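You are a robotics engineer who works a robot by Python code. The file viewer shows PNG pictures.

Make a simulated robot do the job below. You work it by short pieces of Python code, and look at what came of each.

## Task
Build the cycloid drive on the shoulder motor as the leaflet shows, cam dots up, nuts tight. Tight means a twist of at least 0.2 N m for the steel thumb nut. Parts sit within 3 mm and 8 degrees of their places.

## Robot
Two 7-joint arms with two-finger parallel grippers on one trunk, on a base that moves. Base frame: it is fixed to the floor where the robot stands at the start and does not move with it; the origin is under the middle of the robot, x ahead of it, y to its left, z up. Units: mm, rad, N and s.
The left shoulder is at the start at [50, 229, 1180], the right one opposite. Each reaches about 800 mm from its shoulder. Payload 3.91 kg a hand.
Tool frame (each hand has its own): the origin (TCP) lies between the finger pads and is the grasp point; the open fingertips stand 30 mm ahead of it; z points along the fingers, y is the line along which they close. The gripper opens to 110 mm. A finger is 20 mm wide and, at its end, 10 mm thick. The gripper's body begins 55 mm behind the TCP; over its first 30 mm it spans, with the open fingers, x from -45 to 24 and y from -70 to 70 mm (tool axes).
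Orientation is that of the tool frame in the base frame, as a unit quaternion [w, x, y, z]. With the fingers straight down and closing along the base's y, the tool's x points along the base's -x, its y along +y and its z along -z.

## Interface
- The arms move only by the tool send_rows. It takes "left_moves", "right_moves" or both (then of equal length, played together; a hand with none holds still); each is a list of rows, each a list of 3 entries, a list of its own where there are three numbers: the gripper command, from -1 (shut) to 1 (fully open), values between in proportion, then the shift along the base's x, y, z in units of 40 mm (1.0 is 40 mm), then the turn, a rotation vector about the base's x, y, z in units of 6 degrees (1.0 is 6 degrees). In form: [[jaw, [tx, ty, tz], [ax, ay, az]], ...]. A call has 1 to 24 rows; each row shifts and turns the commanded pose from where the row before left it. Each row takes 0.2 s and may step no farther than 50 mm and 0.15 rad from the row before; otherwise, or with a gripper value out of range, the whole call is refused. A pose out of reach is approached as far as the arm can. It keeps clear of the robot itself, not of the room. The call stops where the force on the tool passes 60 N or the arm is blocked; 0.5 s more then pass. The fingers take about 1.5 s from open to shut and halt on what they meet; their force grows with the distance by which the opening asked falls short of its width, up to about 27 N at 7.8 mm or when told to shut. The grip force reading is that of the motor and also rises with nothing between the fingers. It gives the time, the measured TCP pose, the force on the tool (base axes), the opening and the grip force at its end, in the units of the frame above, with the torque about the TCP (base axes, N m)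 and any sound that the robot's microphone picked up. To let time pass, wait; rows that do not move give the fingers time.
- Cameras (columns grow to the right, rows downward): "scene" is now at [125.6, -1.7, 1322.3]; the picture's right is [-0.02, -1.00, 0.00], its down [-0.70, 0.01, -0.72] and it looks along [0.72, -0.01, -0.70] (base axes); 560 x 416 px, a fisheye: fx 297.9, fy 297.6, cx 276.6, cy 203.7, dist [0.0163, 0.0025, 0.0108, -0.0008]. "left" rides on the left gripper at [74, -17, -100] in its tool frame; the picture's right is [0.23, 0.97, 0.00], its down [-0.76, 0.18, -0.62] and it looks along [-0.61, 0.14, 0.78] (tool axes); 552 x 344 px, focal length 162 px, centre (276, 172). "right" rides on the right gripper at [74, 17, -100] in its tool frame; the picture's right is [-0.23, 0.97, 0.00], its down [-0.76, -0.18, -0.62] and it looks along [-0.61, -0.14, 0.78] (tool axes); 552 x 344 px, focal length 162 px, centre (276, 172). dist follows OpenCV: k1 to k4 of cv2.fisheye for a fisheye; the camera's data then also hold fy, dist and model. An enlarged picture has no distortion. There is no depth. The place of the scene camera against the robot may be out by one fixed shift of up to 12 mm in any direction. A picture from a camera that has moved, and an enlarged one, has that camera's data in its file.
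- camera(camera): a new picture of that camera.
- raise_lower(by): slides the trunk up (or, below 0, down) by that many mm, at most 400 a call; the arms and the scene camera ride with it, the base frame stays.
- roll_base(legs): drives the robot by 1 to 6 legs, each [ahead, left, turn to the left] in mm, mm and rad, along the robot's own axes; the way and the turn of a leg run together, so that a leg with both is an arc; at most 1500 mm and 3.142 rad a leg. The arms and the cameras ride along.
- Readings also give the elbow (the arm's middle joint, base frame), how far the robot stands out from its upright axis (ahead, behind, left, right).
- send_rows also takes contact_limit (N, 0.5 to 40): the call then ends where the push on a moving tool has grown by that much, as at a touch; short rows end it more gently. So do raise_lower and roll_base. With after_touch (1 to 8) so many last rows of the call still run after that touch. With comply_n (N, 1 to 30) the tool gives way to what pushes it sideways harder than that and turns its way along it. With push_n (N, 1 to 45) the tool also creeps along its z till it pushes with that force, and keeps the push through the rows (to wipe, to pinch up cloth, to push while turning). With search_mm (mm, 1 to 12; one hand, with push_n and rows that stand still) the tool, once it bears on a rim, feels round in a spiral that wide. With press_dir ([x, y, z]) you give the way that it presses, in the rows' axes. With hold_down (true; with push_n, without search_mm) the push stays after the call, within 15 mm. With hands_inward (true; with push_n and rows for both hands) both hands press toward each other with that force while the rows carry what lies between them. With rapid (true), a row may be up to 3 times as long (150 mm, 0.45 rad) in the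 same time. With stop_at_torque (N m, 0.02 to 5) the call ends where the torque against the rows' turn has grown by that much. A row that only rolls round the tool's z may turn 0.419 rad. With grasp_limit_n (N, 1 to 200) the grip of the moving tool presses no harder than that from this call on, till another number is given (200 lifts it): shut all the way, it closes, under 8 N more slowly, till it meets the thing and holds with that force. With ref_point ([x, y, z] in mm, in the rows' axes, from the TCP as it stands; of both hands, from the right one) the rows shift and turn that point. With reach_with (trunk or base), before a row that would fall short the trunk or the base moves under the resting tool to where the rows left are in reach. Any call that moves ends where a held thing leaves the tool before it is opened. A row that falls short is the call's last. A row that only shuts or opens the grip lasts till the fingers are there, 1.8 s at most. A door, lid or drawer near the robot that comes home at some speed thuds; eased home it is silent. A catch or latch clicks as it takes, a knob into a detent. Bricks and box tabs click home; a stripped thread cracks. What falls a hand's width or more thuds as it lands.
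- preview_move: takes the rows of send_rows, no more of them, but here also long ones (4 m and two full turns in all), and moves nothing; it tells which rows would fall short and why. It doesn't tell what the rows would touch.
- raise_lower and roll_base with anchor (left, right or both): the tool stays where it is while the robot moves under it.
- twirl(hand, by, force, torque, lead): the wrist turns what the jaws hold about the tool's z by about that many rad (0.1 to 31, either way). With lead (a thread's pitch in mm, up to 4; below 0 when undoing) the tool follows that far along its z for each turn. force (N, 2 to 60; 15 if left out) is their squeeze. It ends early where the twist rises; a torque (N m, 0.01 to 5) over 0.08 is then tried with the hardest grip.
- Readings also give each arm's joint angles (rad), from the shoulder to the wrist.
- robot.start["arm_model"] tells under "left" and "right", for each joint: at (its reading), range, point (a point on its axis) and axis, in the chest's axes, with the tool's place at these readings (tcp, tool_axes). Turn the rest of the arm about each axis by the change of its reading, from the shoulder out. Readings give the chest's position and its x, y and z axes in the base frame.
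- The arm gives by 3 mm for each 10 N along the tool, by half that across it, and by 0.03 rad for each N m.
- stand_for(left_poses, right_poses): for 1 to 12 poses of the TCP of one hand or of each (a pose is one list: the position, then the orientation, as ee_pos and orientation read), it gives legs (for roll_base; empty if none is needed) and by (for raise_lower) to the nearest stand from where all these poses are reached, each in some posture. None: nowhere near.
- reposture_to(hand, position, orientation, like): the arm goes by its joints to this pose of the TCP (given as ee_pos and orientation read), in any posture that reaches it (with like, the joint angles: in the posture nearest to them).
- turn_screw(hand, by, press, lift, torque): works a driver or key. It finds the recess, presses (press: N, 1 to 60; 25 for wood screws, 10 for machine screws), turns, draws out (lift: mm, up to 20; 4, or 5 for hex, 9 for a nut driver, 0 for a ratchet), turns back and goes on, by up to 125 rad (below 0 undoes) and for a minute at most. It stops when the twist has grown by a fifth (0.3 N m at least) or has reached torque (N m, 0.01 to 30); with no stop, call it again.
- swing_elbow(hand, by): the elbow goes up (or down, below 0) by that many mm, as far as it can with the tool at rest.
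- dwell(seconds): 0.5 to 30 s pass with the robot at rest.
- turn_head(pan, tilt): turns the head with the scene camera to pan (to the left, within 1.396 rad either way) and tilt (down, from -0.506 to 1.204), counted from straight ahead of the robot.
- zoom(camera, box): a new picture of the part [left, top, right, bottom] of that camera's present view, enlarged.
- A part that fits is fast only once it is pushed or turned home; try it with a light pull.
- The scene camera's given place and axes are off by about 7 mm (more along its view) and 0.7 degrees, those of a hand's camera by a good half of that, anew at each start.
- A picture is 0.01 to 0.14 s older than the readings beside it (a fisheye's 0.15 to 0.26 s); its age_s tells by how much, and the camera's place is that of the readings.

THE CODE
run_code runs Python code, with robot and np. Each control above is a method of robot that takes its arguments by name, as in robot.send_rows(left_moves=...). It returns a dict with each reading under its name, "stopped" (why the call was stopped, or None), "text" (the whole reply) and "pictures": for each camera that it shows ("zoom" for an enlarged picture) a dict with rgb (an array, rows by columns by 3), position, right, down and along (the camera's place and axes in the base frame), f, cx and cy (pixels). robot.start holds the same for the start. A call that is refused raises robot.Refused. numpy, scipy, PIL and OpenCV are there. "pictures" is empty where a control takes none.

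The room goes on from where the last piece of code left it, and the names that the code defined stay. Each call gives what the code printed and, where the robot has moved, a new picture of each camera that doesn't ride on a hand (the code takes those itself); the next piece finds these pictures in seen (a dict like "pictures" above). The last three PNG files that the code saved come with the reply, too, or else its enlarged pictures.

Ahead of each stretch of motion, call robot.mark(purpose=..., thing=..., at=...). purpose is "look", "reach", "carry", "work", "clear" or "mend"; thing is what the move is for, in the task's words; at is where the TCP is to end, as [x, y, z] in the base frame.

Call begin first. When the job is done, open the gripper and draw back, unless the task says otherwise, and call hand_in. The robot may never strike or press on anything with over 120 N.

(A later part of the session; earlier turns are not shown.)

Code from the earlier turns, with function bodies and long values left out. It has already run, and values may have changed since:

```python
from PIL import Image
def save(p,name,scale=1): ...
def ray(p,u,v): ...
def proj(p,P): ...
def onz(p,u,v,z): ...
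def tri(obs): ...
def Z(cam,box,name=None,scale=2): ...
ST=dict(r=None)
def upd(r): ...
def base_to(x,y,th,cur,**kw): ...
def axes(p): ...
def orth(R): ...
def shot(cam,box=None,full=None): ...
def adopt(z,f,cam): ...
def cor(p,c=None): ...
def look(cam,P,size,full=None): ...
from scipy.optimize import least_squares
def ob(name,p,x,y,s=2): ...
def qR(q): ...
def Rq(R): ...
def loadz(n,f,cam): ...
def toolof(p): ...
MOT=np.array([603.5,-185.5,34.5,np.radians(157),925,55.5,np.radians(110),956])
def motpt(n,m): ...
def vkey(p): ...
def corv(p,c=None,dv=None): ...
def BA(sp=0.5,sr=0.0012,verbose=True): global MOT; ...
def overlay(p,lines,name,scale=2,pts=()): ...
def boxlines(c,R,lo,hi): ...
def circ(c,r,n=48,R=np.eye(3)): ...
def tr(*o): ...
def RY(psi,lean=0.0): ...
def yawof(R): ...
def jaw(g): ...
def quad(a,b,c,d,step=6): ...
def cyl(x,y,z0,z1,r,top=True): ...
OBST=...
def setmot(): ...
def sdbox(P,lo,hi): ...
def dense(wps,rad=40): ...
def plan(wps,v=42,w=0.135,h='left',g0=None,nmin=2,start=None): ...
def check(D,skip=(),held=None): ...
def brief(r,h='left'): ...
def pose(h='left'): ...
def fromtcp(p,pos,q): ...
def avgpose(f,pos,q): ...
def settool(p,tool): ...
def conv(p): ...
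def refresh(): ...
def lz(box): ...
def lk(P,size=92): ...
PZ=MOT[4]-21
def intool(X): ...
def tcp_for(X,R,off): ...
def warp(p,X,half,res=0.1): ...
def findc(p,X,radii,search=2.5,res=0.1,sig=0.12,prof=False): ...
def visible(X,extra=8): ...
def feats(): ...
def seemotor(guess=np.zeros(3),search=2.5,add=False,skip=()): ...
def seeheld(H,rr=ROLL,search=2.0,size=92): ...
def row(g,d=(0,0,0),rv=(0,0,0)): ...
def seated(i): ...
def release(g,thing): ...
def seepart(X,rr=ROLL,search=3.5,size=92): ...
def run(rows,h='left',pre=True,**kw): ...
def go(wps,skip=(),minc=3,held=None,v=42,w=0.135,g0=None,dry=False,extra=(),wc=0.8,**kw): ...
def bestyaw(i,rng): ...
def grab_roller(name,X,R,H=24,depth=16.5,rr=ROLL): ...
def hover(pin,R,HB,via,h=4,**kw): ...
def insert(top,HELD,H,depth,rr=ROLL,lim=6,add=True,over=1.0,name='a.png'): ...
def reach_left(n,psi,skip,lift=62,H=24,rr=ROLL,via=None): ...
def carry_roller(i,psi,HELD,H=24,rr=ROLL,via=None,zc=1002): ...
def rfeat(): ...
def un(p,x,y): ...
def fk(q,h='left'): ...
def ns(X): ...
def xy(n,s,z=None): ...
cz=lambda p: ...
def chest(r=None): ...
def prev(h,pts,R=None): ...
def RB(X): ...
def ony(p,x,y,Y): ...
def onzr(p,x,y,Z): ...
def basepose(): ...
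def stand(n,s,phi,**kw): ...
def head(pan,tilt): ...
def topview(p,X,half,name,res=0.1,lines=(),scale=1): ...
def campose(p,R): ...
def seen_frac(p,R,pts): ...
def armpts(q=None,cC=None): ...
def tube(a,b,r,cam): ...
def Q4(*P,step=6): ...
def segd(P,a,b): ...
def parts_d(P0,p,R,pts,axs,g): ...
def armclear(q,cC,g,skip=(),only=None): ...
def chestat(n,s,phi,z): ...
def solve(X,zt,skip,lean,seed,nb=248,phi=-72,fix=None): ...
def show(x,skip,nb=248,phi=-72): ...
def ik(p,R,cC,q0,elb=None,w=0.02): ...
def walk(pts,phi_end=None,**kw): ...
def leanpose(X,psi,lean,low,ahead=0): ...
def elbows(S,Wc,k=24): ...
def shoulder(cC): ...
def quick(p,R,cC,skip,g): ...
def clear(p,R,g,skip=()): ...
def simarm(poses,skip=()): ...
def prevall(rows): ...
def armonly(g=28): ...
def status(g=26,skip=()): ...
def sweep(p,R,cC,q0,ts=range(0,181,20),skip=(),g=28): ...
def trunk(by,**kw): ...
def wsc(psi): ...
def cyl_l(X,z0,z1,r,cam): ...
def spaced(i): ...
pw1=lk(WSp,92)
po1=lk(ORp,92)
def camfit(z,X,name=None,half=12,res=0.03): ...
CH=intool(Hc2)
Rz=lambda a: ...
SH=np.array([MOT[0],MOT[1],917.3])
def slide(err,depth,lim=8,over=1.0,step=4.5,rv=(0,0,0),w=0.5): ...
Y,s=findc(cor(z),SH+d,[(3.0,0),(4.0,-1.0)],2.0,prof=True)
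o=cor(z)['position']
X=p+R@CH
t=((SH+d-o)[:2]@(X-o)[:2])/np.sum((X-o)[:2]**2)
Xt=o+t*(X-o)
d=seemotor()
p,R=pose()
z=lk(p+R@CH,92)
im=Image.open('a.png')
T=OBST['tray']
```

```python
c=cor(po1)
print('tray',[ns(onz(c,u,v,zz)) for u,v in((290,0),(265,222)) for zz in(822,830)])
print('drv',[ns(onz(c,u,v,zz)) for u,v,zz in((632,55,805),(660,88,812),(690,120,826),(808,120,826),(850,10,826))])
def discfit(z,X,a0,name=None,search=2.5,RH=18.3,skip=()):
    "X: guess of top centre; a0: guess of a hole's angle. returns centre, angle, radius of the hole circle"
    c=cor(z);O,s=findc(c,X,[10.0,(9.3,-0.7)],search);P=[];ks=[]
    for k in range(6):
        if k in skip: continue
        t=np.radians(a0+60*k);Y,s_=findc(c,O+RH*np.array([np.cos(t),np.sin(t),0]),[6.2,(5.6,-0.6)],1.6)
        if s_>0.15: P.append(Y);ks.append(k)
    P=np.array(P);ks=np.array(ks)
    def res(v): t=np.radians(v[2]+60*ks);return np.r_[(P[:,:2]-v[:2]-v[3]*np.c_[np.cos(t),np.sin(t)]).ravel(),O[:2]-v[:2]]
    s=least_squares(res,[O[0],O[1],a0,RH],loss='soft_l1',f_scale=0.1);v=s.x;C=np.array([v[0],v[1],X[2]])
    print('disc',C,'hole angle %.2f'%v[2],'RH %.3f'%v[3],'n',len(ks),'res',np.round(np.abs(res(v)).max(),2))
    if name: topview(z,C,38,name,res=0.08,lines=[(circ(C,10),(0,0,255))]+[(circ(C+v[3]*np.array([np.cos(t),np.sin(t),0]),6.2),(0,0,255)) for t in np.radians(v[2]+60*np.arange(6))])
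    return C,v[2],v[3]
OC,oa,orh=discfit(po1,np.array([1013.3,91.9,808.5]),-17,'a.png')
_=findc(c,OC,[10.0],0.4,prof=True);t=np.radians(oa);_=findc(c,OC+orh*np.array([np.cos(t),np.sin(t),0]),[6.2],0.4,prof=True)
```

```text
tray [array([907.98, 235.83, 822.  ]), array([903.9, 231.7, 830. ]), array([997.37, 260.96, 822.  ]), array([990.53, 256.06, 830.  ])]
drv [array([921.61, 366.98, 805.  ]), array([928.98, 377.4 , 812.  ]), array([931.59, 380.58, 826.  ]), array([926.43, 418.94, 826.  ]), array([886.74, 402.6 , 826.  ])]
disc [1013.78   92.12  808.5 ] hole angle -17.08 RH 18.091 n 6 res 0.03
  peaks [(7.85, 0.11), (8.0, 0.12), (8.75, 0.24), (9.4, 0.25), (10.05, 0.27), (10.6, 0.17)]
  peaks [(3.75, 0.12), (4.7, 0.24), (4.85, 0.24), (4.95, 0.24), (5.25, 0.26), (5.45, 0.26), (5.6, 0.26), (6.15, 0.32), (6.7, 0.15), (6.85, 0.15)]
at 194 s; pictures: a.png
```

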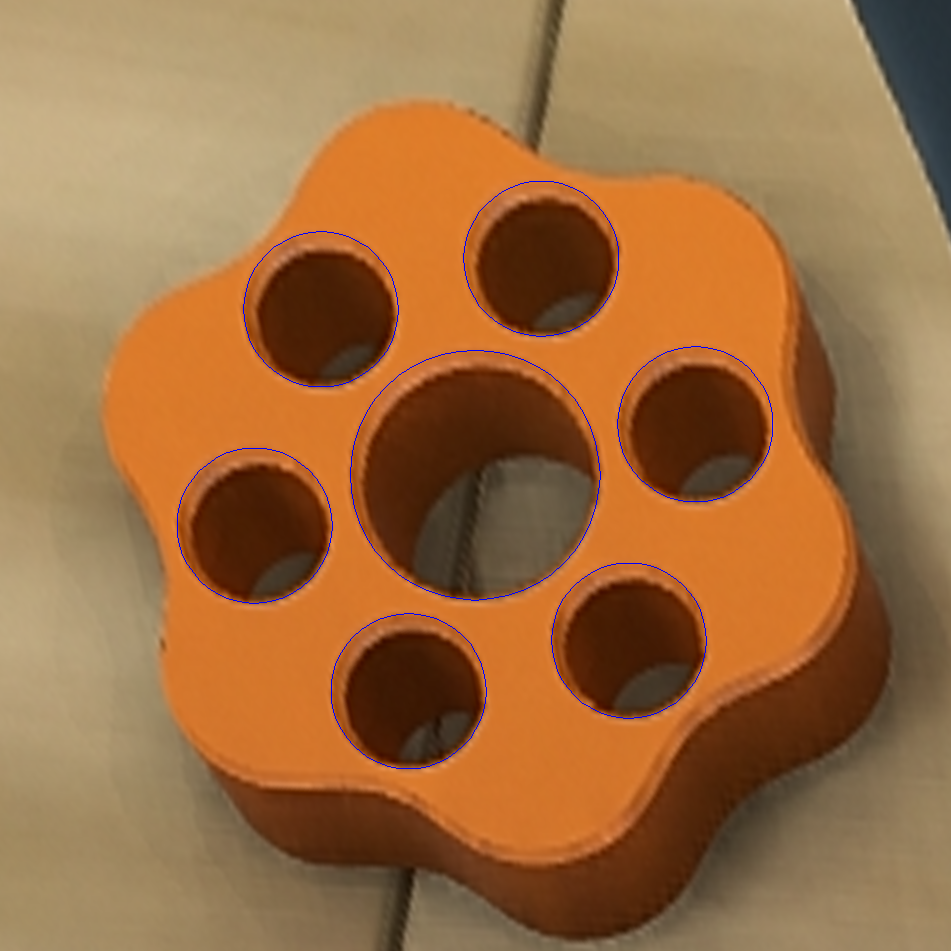

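```python
print('tray',[ns(onz(c,u/2,v/2,zz)) for u,v in((290,0),(265,222)) for zz in(822,830)])
Pd=[onz(c,u/2,v/2,zz) for u,v,zz in((632,55,805),(660,88,812),(690,120,826),(808,120,826),(850,10,826))];print('drv',[ns(x) for x in Pd])
OBST['pdrv']=np.array([xy(n,s,z) for n in np.linspace(905,938,8) for s in np.linspace(250,285,8) for z in (805,815,828)])
OBST['tray']=np.array([xy(n,s,830) for n in np.linspace(880,1004,25) for s in np.linspace(65,202,28)])
OC2=OC+[-1.0,-0.5,1.0]
Ro=RY(-47.1);tgO=np.array([OC2[0],OC2[1],OC2[2]+25.5]);print(clear(tgO,Ro,70))
p,R0=pose();hv=tgO+[0,0,24]
wps=[(p+[0,0,66],R0,22,22),(xy(780,60,995),RY(-62),50,80),(xy(950,235,905),Ro,72,50),(hv+[0,0,10],Ro,72,10),(hv,Ro,72)]
go(wps,skip=('shaft',),dry=True,g0=22)
sweep(tgO,Ro,chest(),np.array(ST['r']['left_joint angles']),ts=(30,60,90))
```

```text
tray [array([913.86, 192.07, 822.  ]), array([909.6 , 189.28, 830.  ]), array([955.17, 199.71, 822.  ]), array([949.64, 196.69, 830.  ])]
drv [array([925.47, 257.  , 805.  ]), array([927.08, 260.03, 812.  ]), array([924.24, 258.82, 826.  ]), array([921.77, 277.15, 826.  ]), array([902.18, 274.67, 826.  ])]
[(14.3, 'tray', 'fing'), (16.6, 'pdrv', 'fing'), (34.7, 'wall', 'body')]
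16 rows; clear [(-0.4, 'plate', 'tip', (608.0, -191.0, 924.0)), (-0.4, 'roll6', 'fing', (608.0, -191.0, 924.0)), (4.4, 'roll3', 'fing', (608.0, -191.0, 924.0)), (8.4, 'roll0', 'tip', (608.0, -190.0, 933.0))]
every row is in reach
  t 30 d 569 [ 1.14  1.88 -2.22  0.88  2.5  -0.94 -0.66] err 0.0 elbow [ 730.  248. 1188.] margin 0.35 fore 178
  t 60 d 569 [ 1.62  2.01 -2.19  0.88  1.94 -1.12 -0.5 ] err 0.0 elbow [ 709.  285. 1149.] margin 0.37 fore 178
  t 90 d 569 [ 2.01  2.13 -2.06  0.88  1.46 -1.35 -0.47] err 0.0 elbow [ 692.  296. 1094.] margin 0.44 fore 178
at 194 s; pictures: scene
```

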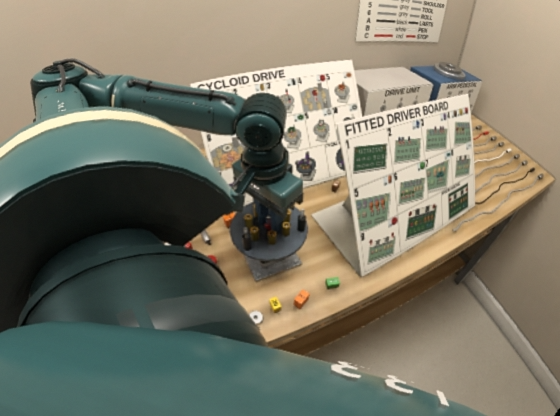

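```python
OBST['rcam']=cyl(MOT[0]-0.4,MOT[1]-2.5,PZ,PZ+10,9)
robot.mark(purpose='reach',thing='orange cycloid disc',at=[float(x) for x in tgO])
go(wps,skip=('shaft','rcam'),g0=22,minc=-1)
po2=lk(OC2,130);OC3,oa,orh=discfit(po2,OC2,oa,'a.png')
o=cor(po2)['position'];print('if RH=18: top z',o[2]-(o[2]-OC2[2])*18/orh)
save(ST['f'],'b.png')
```

```text
16 rows; clear [(-0.4, 'plate', 'tip', (608.0, -191.0, 924.0)), (-0.4, 'roll6', 'fing', (608.0, -191.0, 924.0)), (4.4, 'roll3', 'fing', (608.0, -191.0, 924.0)), (8.4, 'roll0', 'tip', (608.0, -190.0, 933.0))]
t 197.9 pos [1011.3, 92.3, 857.5] yaw -47.5 tilt [ 0.31 -0.14] F [1.3, -0.6, 0.8] Tq [0.03, 0.0, -0.01] gap 72.6 grip 0.0 q [1.684, 2.073, -2.082, 0.934, 1.778, -1.203, -0.463] | left joints allow a turn about the tool's z of: [2.443, -3.491] | stops so far: 1
   cam-tool [1012.06   91.97  857.77] yaw -47.53 tilt [ 0.34 -0.16] move err [-0.88 -0.08 -0.88]
   cmd-meas [ 0.47 -0.33  0.92]
disc [1012.35   91.79  809.5 ] hole angle -16.99 RH 18.011 n 6 res 0.03
if RH=18: top z 809.5864276151772
at 198 s; pictures: scene, a.png, b.png
```

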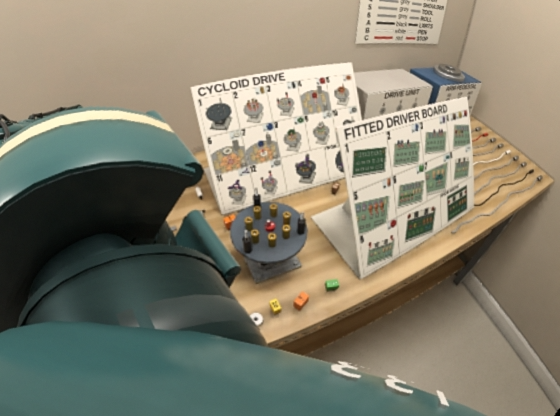

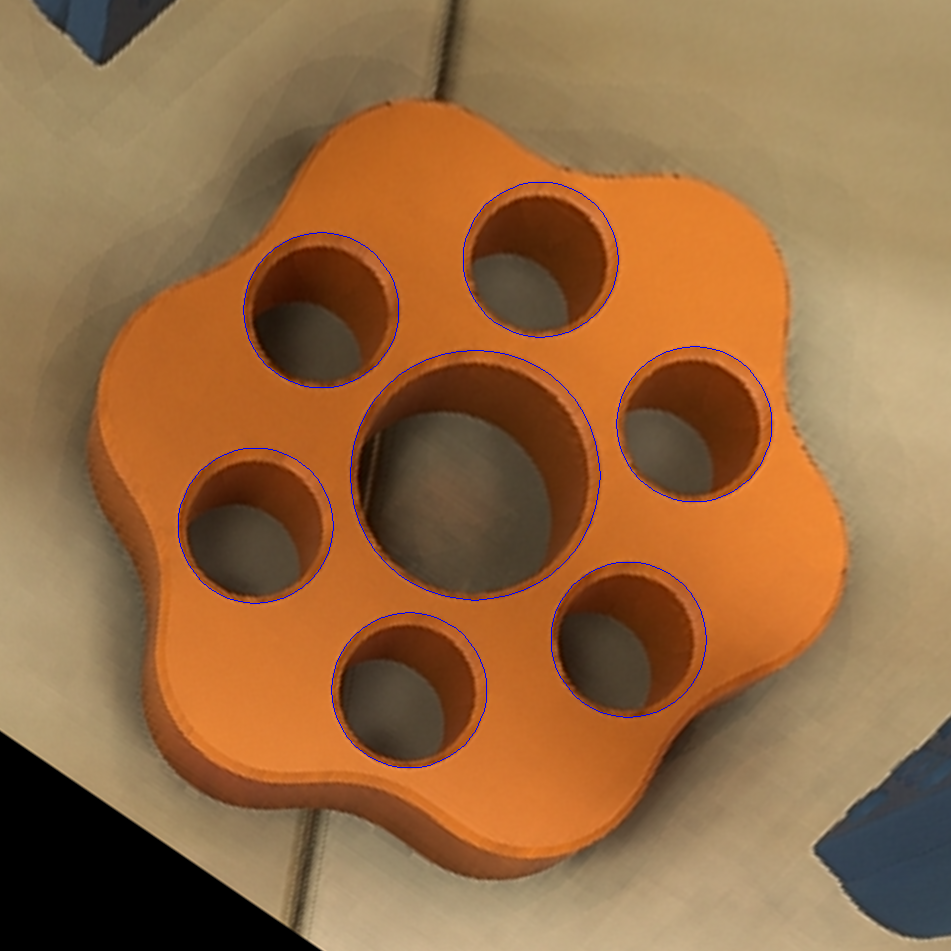

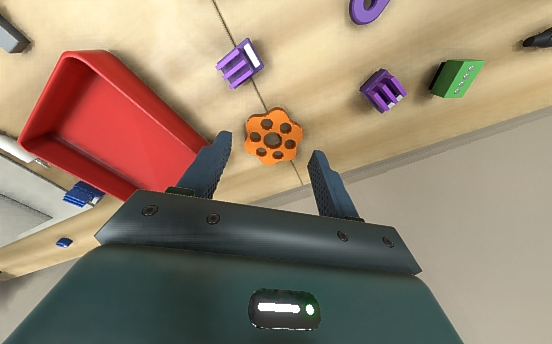

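```python
def discfit3(z,X,a0,name=None,skip=(),search=2.5):
    "as discfit, with the depth from the hole circle's size (18 mm)"
    C,a,rh=discfit(z,X,a0,name,search,18.0,skip);o=cor(z)['position'];C=o+(C-o)*18/rh;print('   top centre',C);return C,a
Ro=RY(oa-30);tgO=np.array([OC3[0],OC3[1],809.6+25.3])
go([(tgO,Ro,66)],v=14,extra=[row(-1)],wc=0.5,g0=72)
ST['held']=([-32,-32,24],[32,32,36])
z=lk(OC3,140);C,a=discfit3(z,OC3,oa,'a.png');p,R=pose();DH=intool(C);DA=a-yawof(R);print('in tool',DH,'angle',DA)
overlay(cor(z),[],'b.png')
```

```text
4 rows; clear [(15.6, 'tray', 'fing', (1012.0, 92.0, 839.0)), (16.3, 'pdrv', 'fing', (1012.0, 92.0, 837.0)), (35.2, 'wall', 'body', (1012.0, 92.0, 839.0))]
t 200.1 pos [1012.6, 91.9, 835.2] yaw -46.8 tilt [-0.06  0.15] F [0.2, -1.1, 1.0] Tq [-0.01, 0.01, 0.0] gap 55.6 grip 26.8 q [1.773, 2.046, -2.204, 0.871, 1.798, -1.169, -0.476] | left joints allow a turn about the tool's z of: [2.443, -3.491] | stops so far: 1
   cam-tool [1013.11   91.99  835.47] yaw -46.75 tilt [0.02 0.19] move err [1.   0.03 1.03]
   cmd-meas [-0.37 -0.25 -0.08]
disc [1013.4    91.83  809.5 ] hole angle -16.79 RH 18.166 n 6 res 0.08
   top centre [1012.82   92.24  810.64]
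in tool [ 0.33 -0.1  24.83] angle 29.963789654995804
at 200 s; pictures: scene, a.png, b.png
```

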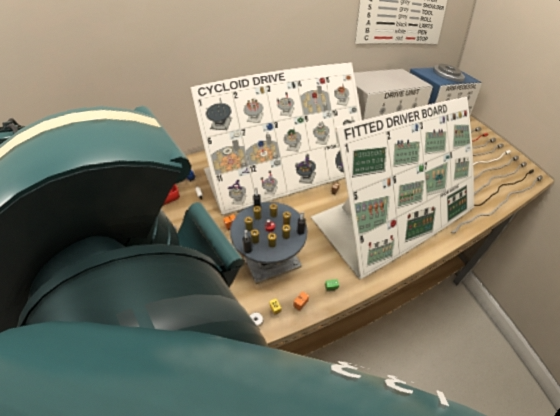

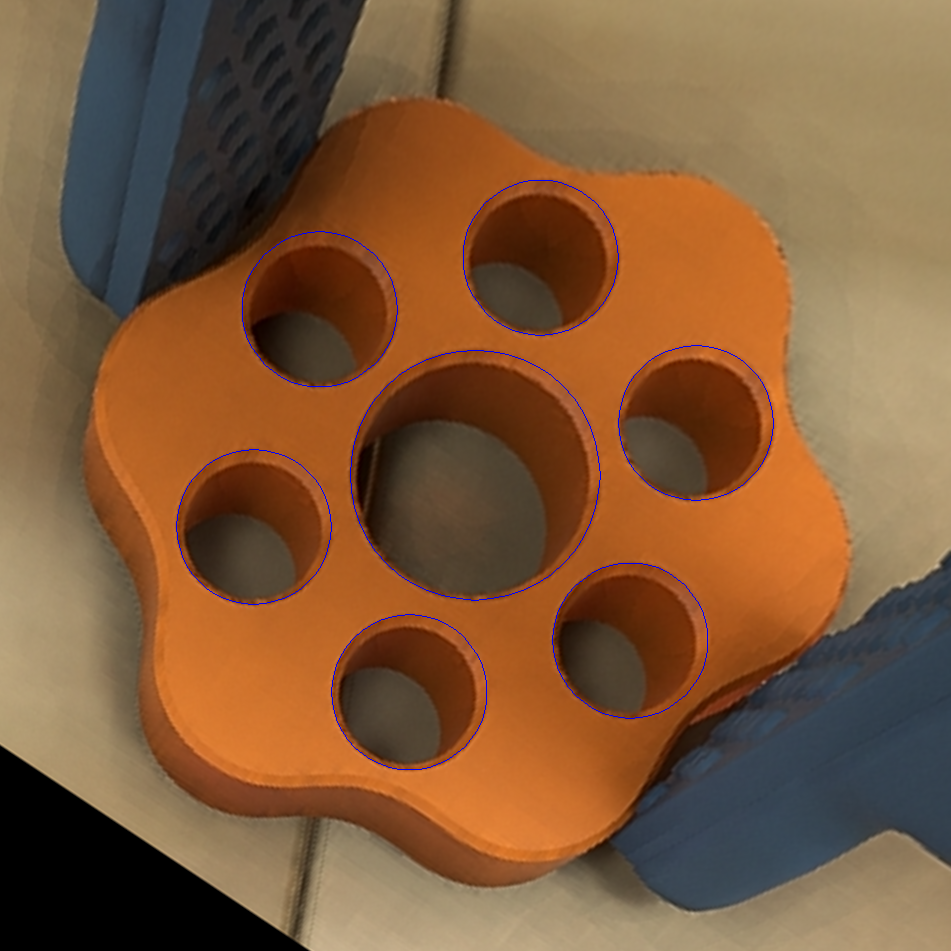

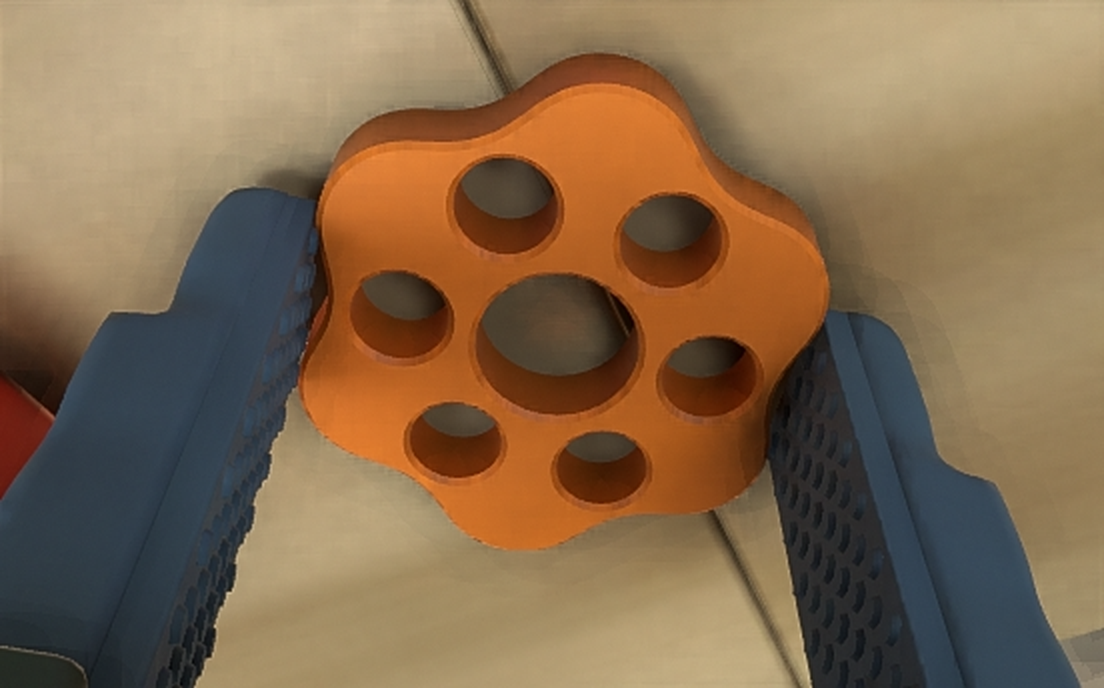

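```python
p,R0=pose();ECC=-99.7;eu=np.array([np.cos(np.radians(ECC)),np.sin(np.radians(ECC)),0])
RT=np.array([MOT[0],MOT[1],916.7])+2.5*eu
Rp=RY(ECC+60-DA);DB=DH+[0,0,10]
tg=tcp_for(RT+[0,0,4],Rp,DB);print(tg,yawof(Rp))
wps=[(p+[0,0,55],R0,0,35),(xy(800,90,1000),RY(-60),0,80),(tg+[4,4,44],Rp,0,26),(tg+[0,0,12],Rp,0,8),(tg,Rp,0)]
go(wps,held=56,v=38,dry=True)
print(clear(tg-[0,0,8.5],Rp,62))
robot.mark(purpose='carry',thing='orange cycloid disc',at=[float(x) for x in tg-[0,0,9]])
go(wps,held=56,v=38)
d=seemotor();p,R=pose()
z=lk(p+R@DH,160);C,a=discfit3(z,p+R@DH,yawof(R)+DA,None);print('in tool',intool(C),'err',RT+d-(C-[0,0,10]),'angle err',(ECC-a+30)%60-30)
overlay(cor(z),[circ(motpt('P%d'%i,MOT)+d+[0,0,2.7],7) for i in range(7)],'a.png')
zs=look('scene',SH,70);save(zs,'b.png')
```

```text
[ 609.43 -190.87  955.53] -69.66378965499581
18 rows; clear [(8.8, 'roll3', 'tip', (609.0, -191.0, 956.0)), (8.8, 'roll6', 'tip', (609.0, -191.0, 956.0)), (10.5, 'roll2', 'tip', (609.0, -191.0, 956.0)), (14.2, 'sp2', 'tip', (609.0, -191.0, 960.0))]
every row is in reach
[(0.3, 'roll3', 'tip'), (0.3, 'roll6', 'tip'), (5.8, 'roll2', 'tip')]
18 rows; clear [(8.8, 'roll3', 'tip', (609.0, -191.0, 956.0)), (8.8, 'roll6', 'tip', (609.0, -191.0, 956.0)), (10.5, 'roll2', 'tip', (609.0, -191.0, 956.0)), (14.2, 'sp2', 'tip', (609.0, -191.0, 960.0))]
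t 204.2 pos [607.2, -192.1, 953.3] yaw -69.6 tilt [ 0.09 -0.07] F [-0.1, 0.4, 1.0] Tq [-0.03, -0.01, 0.0] gap 55.6 grip 26.8 q [1.227, 1.677, -1.379, 2.375, 1.487, -1.442, 1.023] | left joints allow a turn about the tool's z of: [4.014, -1.92] | stops so far: 1
   cam-tool [ 607.85 -191.31  954.31] yaw -69.64 tilt [ 0.11 -0.05] move err [-1.87 -0.64 -1.28]
   cmd-meas [1.06 0.28 0.84]
motor offset [-0.46 -0.72 -0.04] yaw -0.06 {'R1': 0.09, 'T0': 0.09}
disc [ 607.72 -191.08  929.48] hole angle -39.65 RH 17.996 n 6 res 0.05
   top centre [ 607.73 -191.1   929.45]
in tool [ 0.27 -0.08 24.86] err [ 1.03 -0.22 -2.79] angle err -0.04531600356046539
at 204 s; pictures: scene, a.png, b.png
```

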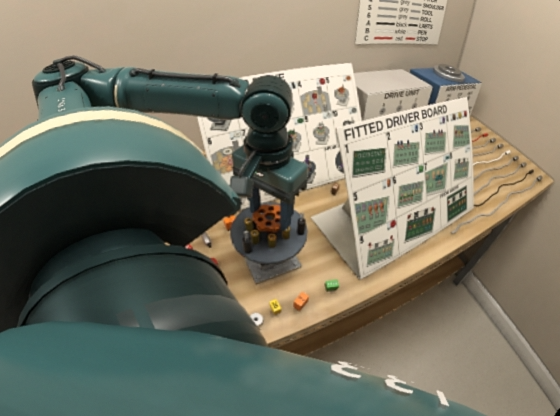

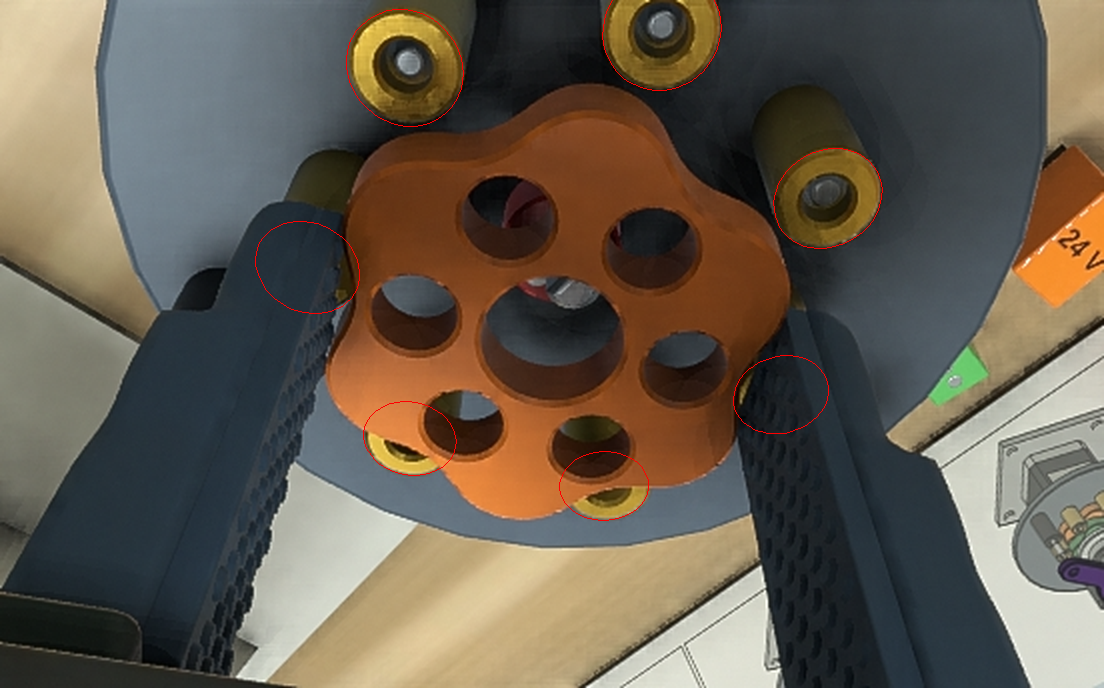

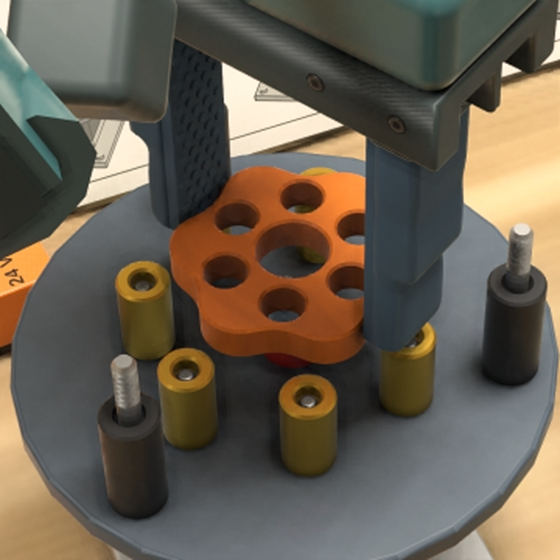

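```python
hb=ST['held'];ST['held']=None
d=seemotor(skip=('R3','R4','R5','R6','T1','T2'));ST['held']=hb
err=RT+d-(C-[0,0,10]);print(err)
r=slide(err,4.8,lim=6,over=0.3,step=2.5)
ST['held']=None;d=seemotor(skip=('R3','R4','R5','R6','T1','T2'));ST['held']=hb;p,R=pose()
z=lk(p+R@DH,160);C,a=discfit3(z,p+R@DH,yawof(R)+DA,None);print('in tool',intool(C),'err',RT+d-(C-[0,0,10]),'angle err',(ECC-a+30)%60-30)
overlay(cor(z),[],'a.png')
zs=look('scene',SH,70);save(zs,'b.png')
```

```text
motor offset [-0.51 -0.78 -0.27] yaw -0.23 {'R0': 0.11, 'R1': 0.09, 'R2': 0.06, 'T0': 0.03}
[ 0.98 -0.27 -3.02]
applied [ 0.45 -0.41 -3.44]
t 205.5 pos [608.8, -192.8, 946.0] yaw -69.6 tilt [0. 0.] F [0.6, -0.4, 2.4] Tq [0.02, 0.02, -0.02] gap 55.6 grip 26.8 q [1.211, 1.672, -1.393, 2.367, 1.466, -1.419, 1.019] | left joints allow a turn about the tool's z of: [4.014, -1.92] | stops so far: 1
   cam-tool [ 608.82 -191.62  946.48] yaw -69.67 tilt [ 0.04 -0.01] move err [0.52 0.1  0.72]
   cmd-meas [0.54 0.18 0.13]
motor offset [-0.51 -0.52 -0.73] yaw -0.24 {'R0': 0.07, 'R1': 0.06, 'R2': 0.03, 'T0': 0.07}
disc [ 608.65 -191.4   921.65] hole angle -39.64 RH 17.999 n 6 res 0.03
   top centre [ 608.65 -191.41  921.64]
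in tool [ 0.27 -0.09 24.84] err [0.06 0.3  4.32] angle err -0.061544820607352335
at 206 s; pictures: scene, a.png, b.png
```

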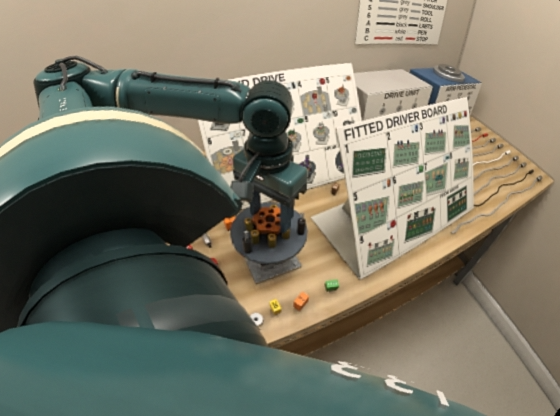

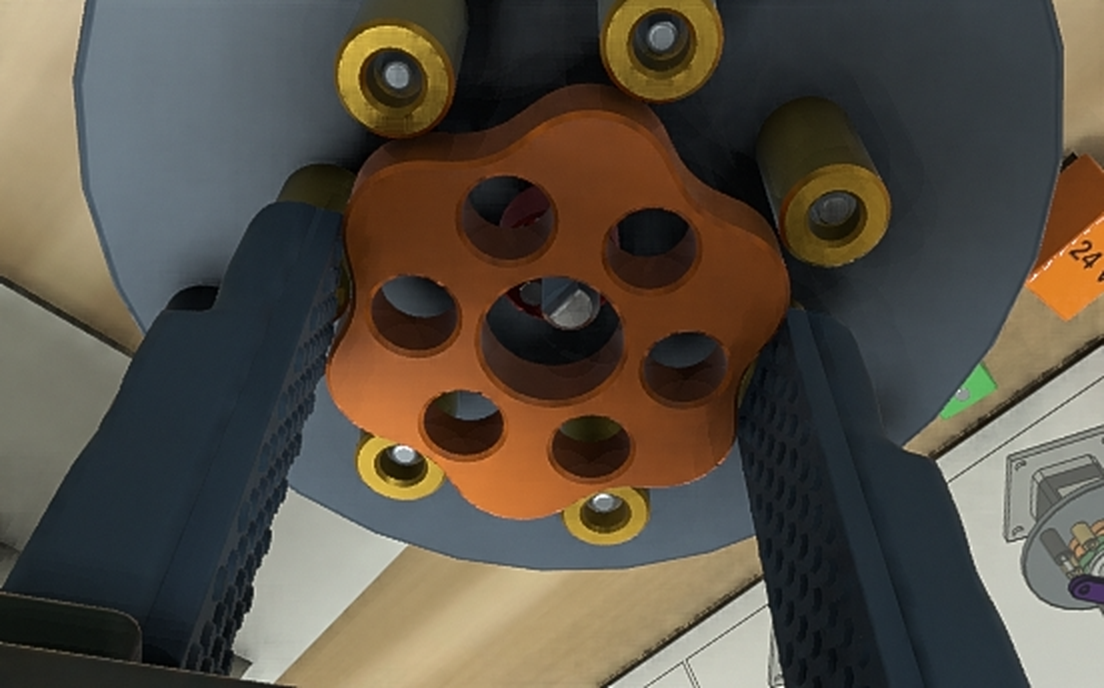

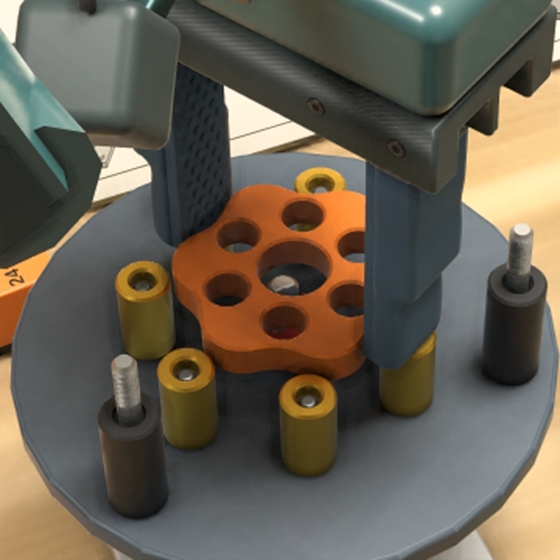

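```python
r=release(63,'orange cycloid disc');print(r['text'][-300:])
d=seemotor();X=np.r_[(RT+d)[:2],PZ+10+d[2]]
z=lk(X,150);overlay(cor(z),[circ(X,10)],'a.png')
try:
    C,a=discfit3(z,X,-39.7,None);print('top above plate',C[2]-PZ-d[2],'off',C-X)
except Exception as e: print(e)
zs=look('scene',SH,70);save(zs,'b.png')
```

```text
t 206.1 pos [608.5, -192.8, 946.0] yaw -69.6 tilt [0. 0.] F [-0.8, -0.4, 3.3] Tq [0.0, -0.02, 0.0] gap 62.7 grip 0.1 q [1.211, 1.674, -1.393, 2.367, 1.466, -1.419, 1.019] | left_mean force: [0.12, 0.17, 2.56] | left joints allow a turn about the tool's z of: [4.014, -1.92] | stops so far: 1
   cam-tool [ 608.53 -191.61  946.46] yaw -69.67 tilt [ 0.04 -0.03] move err [-0.29  0.01 -0.02]
   cmd-meas [0.83 0.16 0.15]
k travel left (down, up): [-394.0, 109.0]
robot x, y, heading: [236.9, 73.2, -1.532]
stands out: [446.0, 295.0, 602.0, 591.0]
chest position: [234.0, 71.4, 1176.3]
chest axes: [[0.0413, -0.9991, 0.0001], [0.9991, 0.0413, 0.0002], [-0.0002, 0.0001, 1.0]]
head pan, tilt: [0.951, 0.798]
stops so far: 1
motor offset [-0.36 -0.46 -0.52] yaw 0.04 {'R0': 0.24, 'R1': 0.1, 'R2': 0.05, 'R4': 0.29, 'R5': 0.05, 'T0': 0.15}
disc [ 609.44 -190.7   902.23] hole angle -39.71 RH 17.844 n 6 res 0.18
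   top centre [ 609.8  -191.27  900.98]
top above plate 8.752454600422992 off [ 0.94 -0.22 -1.25]
at 206 s; pictures: scene, a.png, b.png
```

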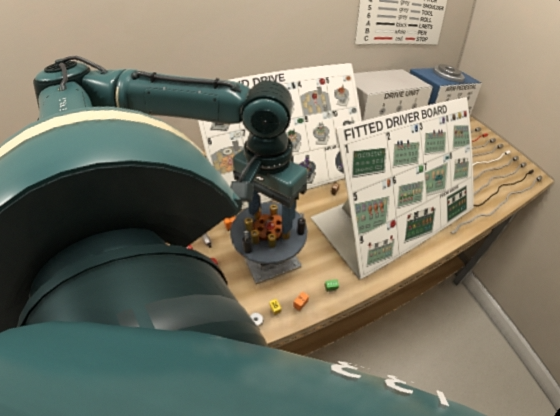

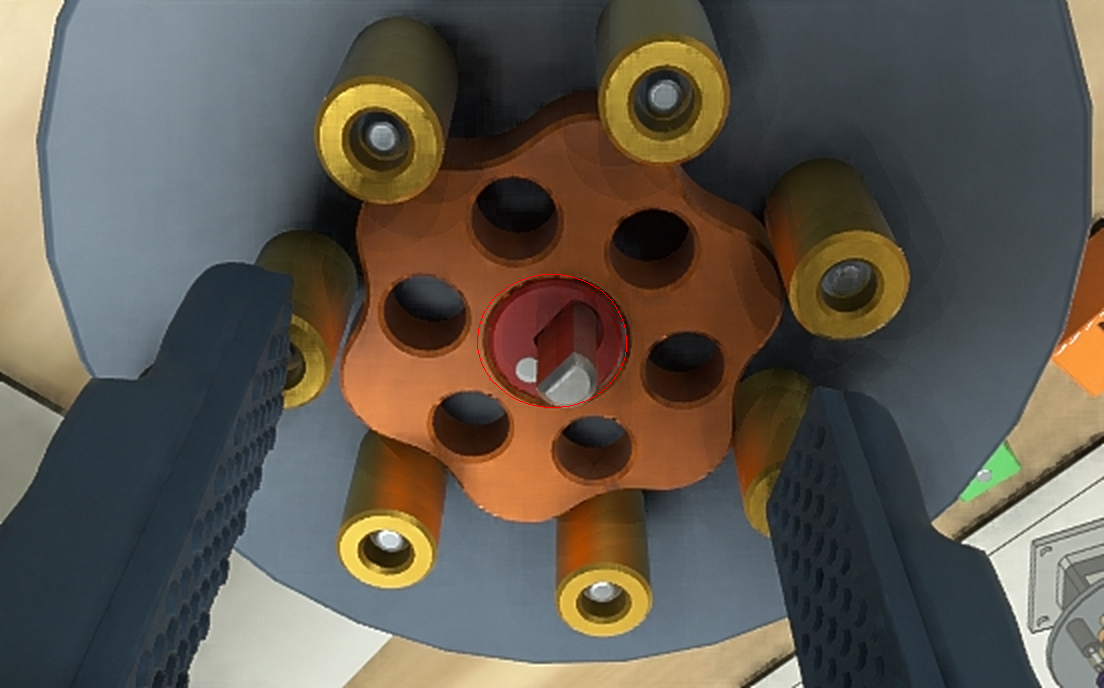

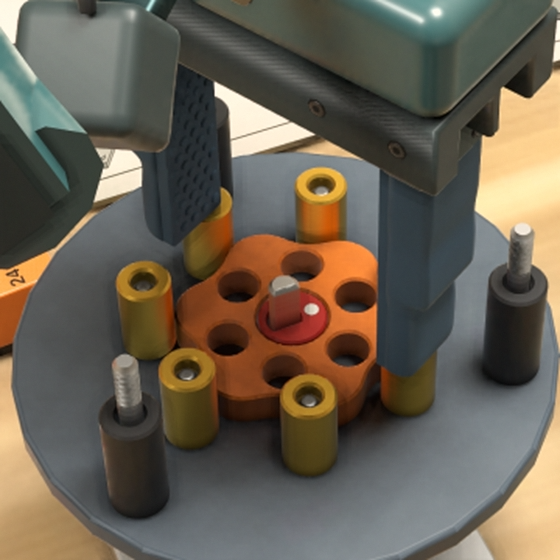

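```python
WS=np.array([821.4,-16.8,812.]);OBST['odisc']=cyl(RT[0],RT[1],PZ+9,PZ+10,31)
p,R0=pose();Rw=RY(-9.8);hv=WS+[0,0,48]
wps=[(p+[0,0,42],R0,63,22),(xy(740,30,985),RY(-40),50,60),(hv+[0,0,35],Rw,40,25),(hv,Rw,40)]
robot.mark(purpose='reach',thing='washer',at=[float(x) for x in WS+[0,0,26]])
go(wps,g0=63,minc=-1.5)
pw2=lk(WS,92)
for zz in(pw1,pw2):
    Y,s=findc(cor(zz),WS,[13.0,4.3],2.5,prof=True);print(Y,s,cor(zz)['position'])
topview(pw2,Y,22,'a.png',res=0.05,lines=[circ(Y,13),circ(Y,4.3)])
save(ST['f'],'b.png')
```

```text
12 rows; clear [(-0.2, 'roll6', 'tip', (609.0, -191.0, 947.0)), (-0.1, 'roll3', 'tip', (609.0, -191.0, 947.0)), (6.3, 'roll2', 'tip', (609.0, -191.0, 947.0)), (11.1, 'sp2', 'tip', (609.0, -192.0, 957.0))]
t 208.9 pos [822.3, -15.0, 858.7] yaw -10.0 tilt [-0.12 -0.1 ] F [-0.7, 0.4, 0.3] Tq [0.0, 0.0, 0.01] gap 39.9 grip 0.1 q [1.339, 2.234, -1.936, 1.925, 1.518, -1.005, 1.035] | left joints allow a turn about the tool's z of: [4.014, -1.92] | stops so far: 1
   cam-tool [822.25 -15.43 859.19] yaw -10.02 tilt [-0.1  -0.14] move err [ 1.51  1.5  -0.69]
   cmd-meas [-0.48 -0.93  0.59]
  peaks [(3.15, 0.14), (3.9, 0.23), (4.3, 0.58), (5.05, 0.15), (12.25, 0.14), (12.45, 0.11), (12.95, 0.53), (13.35, 0.16)]
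[821.48 -16.76 812.  ] 0.5537860951244877 [ 781.44  -31.82 1081.91]
  peaks [(3.1, 0.18), (3.55, 0.13), (3.95, 0.19), (4.35, 0.59), (4.85, 0.14), (12.6, 0.12), (13.0, 0.51), (13.4, 0.19)]
[822.  -16.4 812. ] 0.5481195219747663 [744.86 -16.74 957.97]
at 209 s; pictures: scene, a.png, b.png
```

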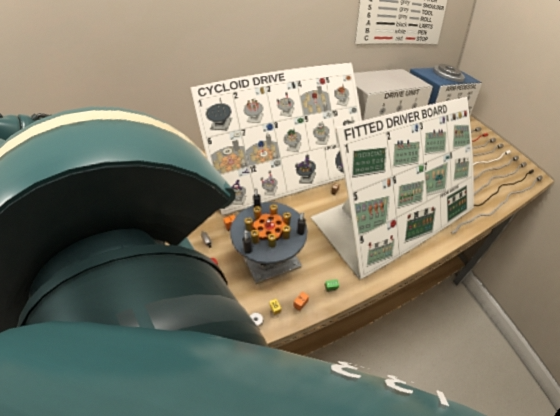

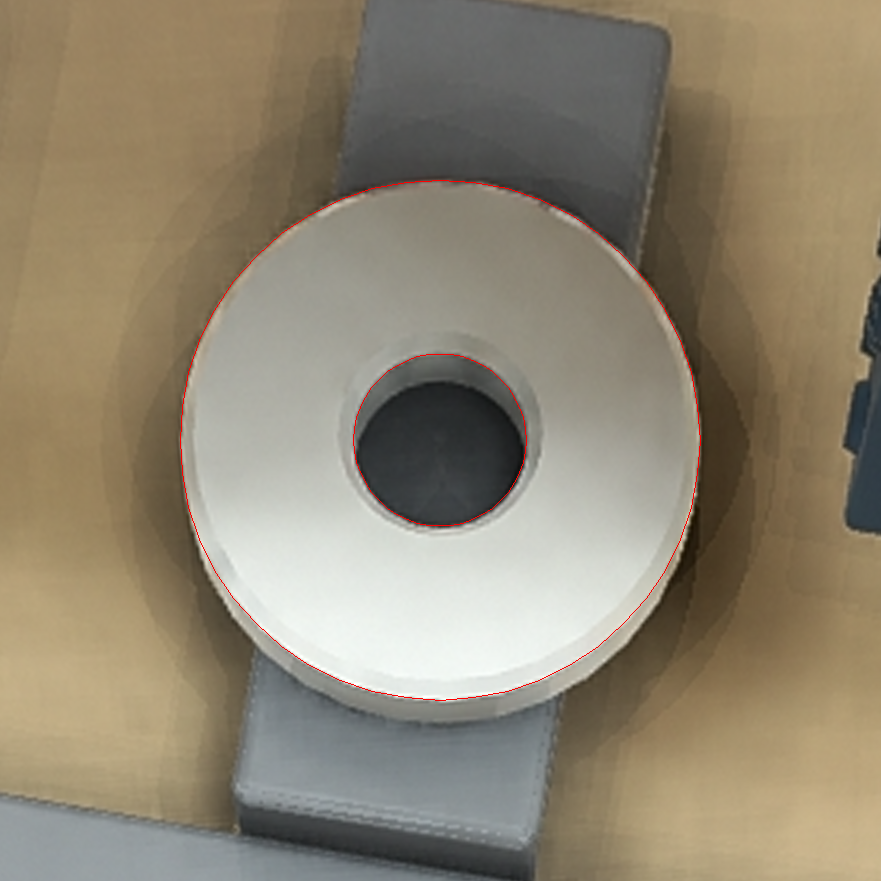

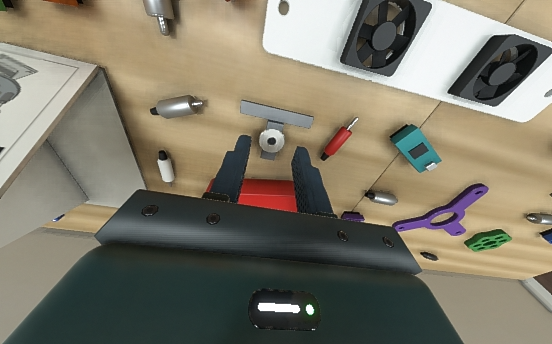

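```python
WR=[(13.0,-0.7),(4.3,-0.7),(5.05,0)]
def ringfit(z,X,rr,R0,dz0=0,search=2.5):
    "centre of a ring part; depth from the size of its circle of radius R0 (dz0 below the top)"
    c=cor(z);Y,s=findc(c,X,rr,search);o=c['position'];best=[]
    for dz in np.arange(-3,3.01,0.5):
        Q=o+(Y-o)*(Y[2]+dz-o[2])/(Y[2]-o[2]);best.append((findc(c,Q,[(R0,dz0)],0.2)[1],dz))
    S=np.array(best);w=np.maximum(S[:,0]-0.85*S[:,0].max(),0);dz=(w@S[:,1])/w.sum()
    print('ring',Y,'score %.2f'%s,'dz by size %.2f'%dz,np.round(S[:,0],2));return Y,o+(Y-o)*(Y[2]+dz-o[2])/(Y[2]-o[2])
Yw,_=ringfit(pw2,np.array([822.3,-16.4,812.7]),WR,13.0,-0.7)
go([(Yw+[0,0,25.0],Rw,35)],v=14,extra=[row(-1)],wc=0.5,g0=40)
ST['held']=([-13,-13,24],[13,13,30])
z=lk(Yw,92);Y,Y2=ringfit(z,Yw,WR,13.0,-0.7);print(intool(Y),intool(Y2));WH=intool((Y+Y2)/2)
p,R=pose();overlay(cor(z),[circ(Y-[0,0,0.7],13),circ(Y,5.05)],'a.png')
```

```text
ring [821.98 -16.4  812.7 ] score 0.44 dz by size 0.10 [0.28 0.3  0.33 0.39 0.45 0.49 0.51 0.5  0.47 0.42 0.4  0.39 0.38]
3 rows; clear [(56.2, 'tray', 'fing', (822.0, -16.0, 839.0)), (91.7, 'cyc', 'body', (822.0, -16.0, 838.0)), (110.0, 'bdrv', 'body', (822.0, -16.0, 838.0)), (124.0, 'pdrv', 'fing', (822.0, -16.0, 859.0))]
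t 210.3 pos [821.8, -16.7, 836.7] yaw -9.5 tilt [-0.12 -0.1 ] F [-0.7, 1.2, 0.7] Tq [0.03, 0.01, 0.0] gap 24.8 grip 26.6 q [1.347, 2.189, -2.005, 1.894, 1.501, -0.944, 1.061] | left joints allow a turn about the tool's z of: [4.014, -1.92] | stops so far: 1
   cam-tool [822.35 -16.76 837.57] yaw -9.51 tilt [-0.12 -0.08] move err [ 0.13 -0.83  0.16]
   cmd-meas [-0.43 -0.07  0.3 ]
ring [821.78 -16.88 812.7 ] score 0.41 dz by size -0.72 [0.3  0.32 0.36 0.42 0.45 0.45 0.42 0.37 0.33 0.33 0.34 0.36 0.37]
[ 0.5  -0.16 24.87] [ 0.06 -0.08 25.59]
at 210 s; pictures: scene, a.png
```

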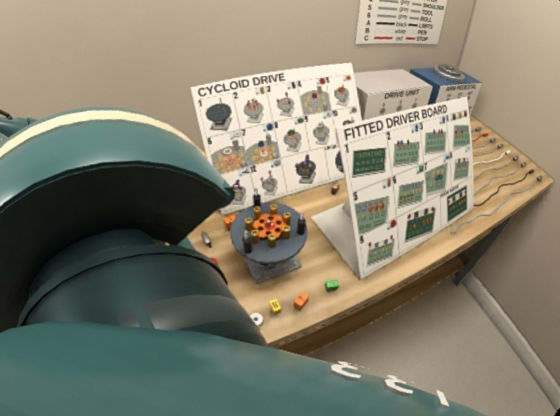

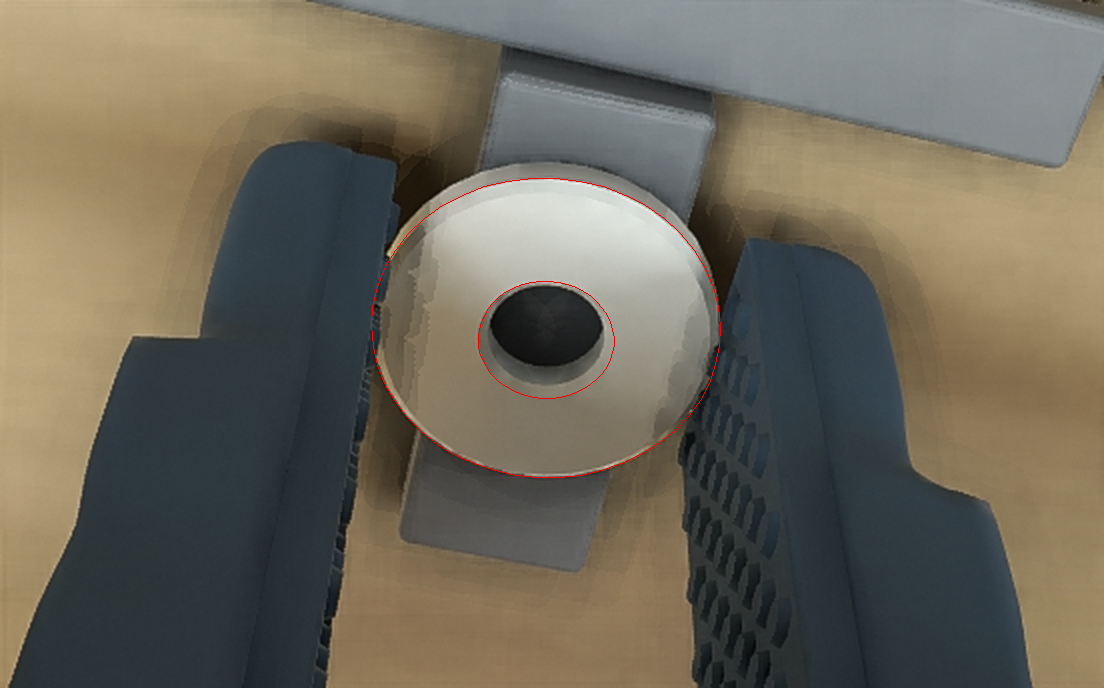

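```python
p,R0=pose();WB=WH+[0,0,4];SH=np.array([MOT[0],MOT[1],916.8])
Rp=RY(-20);tg=tcp_for(SH+[0,0,4],Rp,WB);print(tg,clear(tg-[0,0,17],Rp,30,('shaft','rcam','odisc')))
wps=[(p+[0,0,45],R0,0,30),(xy(735,20,990),RY(-14),0,60),(tg+[4,4,40],Rp,0,26),(tg+[0,0,12],Rp,0,8),(tg,Rp,0)]
robot.mark(purpose='carry',thing='washer',at=[float(x) for x in tg-[0,0,17]])
go(wps,held=25,v=38)
d=seemotor();p,R=pose()
z=lk(p+R@WH,92);Y,Y2=ringfit(z,p+R@WH,WR,13.0,-0.7);print(intool(Y),intool(Y2));err=SH+d-(Y-[0,0,4]);print('err',err)
overlay(cor(z),[circ(Y,5.05),(circ(SH+d,3),(0,255,0))],'a.png')
zs=look('scene',SH,70);save(zs,'b.png')
```

```text
[ 609.94 -188.11  950.03] [(2.5, 'roll2', 'tip'), (3.5, 'roll5', 'tip'), (5.0, 'roll1', 'tip')]
12 rows; clear [(6.0, 'roll2', 'tip', (610.0, -188.0, 950.0)), (6.8, 'roll5', 'tip', (610.0, -188.0, 950.0)), (7.0, 'roll1', 'tip', (610.0, -188.0, 950.0)), (17.2, 'shaft', 'tip', (610.0, -188.0, 963.0))]
t 213.2 pos [609.2, -187.9, 949.6] yaw -19.9 tilt [-0.02 -0.11] F [0.2, 0.0, 0.3] Tq [-0.02, 0.0, 0.04] gap 24.8 grip 26.8 q [1.161, 1.691, -1.323, 2.379, 1.487, -1.424, 1.88] | left joints allow a turn about the tool's z of: [4.887, -1.047] | stops so far: 1
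   cam-tool [ 609.16 -187.25  950.71] yaw -19.95 tilt [ 0.03 -0.14] move err [-1.12  0.8   0.92]
   cmd-meas [ 0.48 -0.61 -0.43]
motor offset [-1.06  0.87 -0.18] yaw 0.04 {'R0': 0.16, 'R1': 0.16, 'R3': 0.1, 'R5': 0.26, 'R6': 0.27, 'T0': 0.28, 'T2': 0.26}
ring [ 608.87 -187.33  925.48] score 0.32 dz by size -0.17 [0.32 0.31 0.32 0.35 0.4  0.42 0.42 0.4  0.37 0.34 0.33 0.32 0.34]
[ 0.28 -0.12 25.23] [ 0.17 -0.1  25.4 ]
err [-0.3   0.07 -4.86]
at 213 s; pictures: scene, a.png, b.png
```

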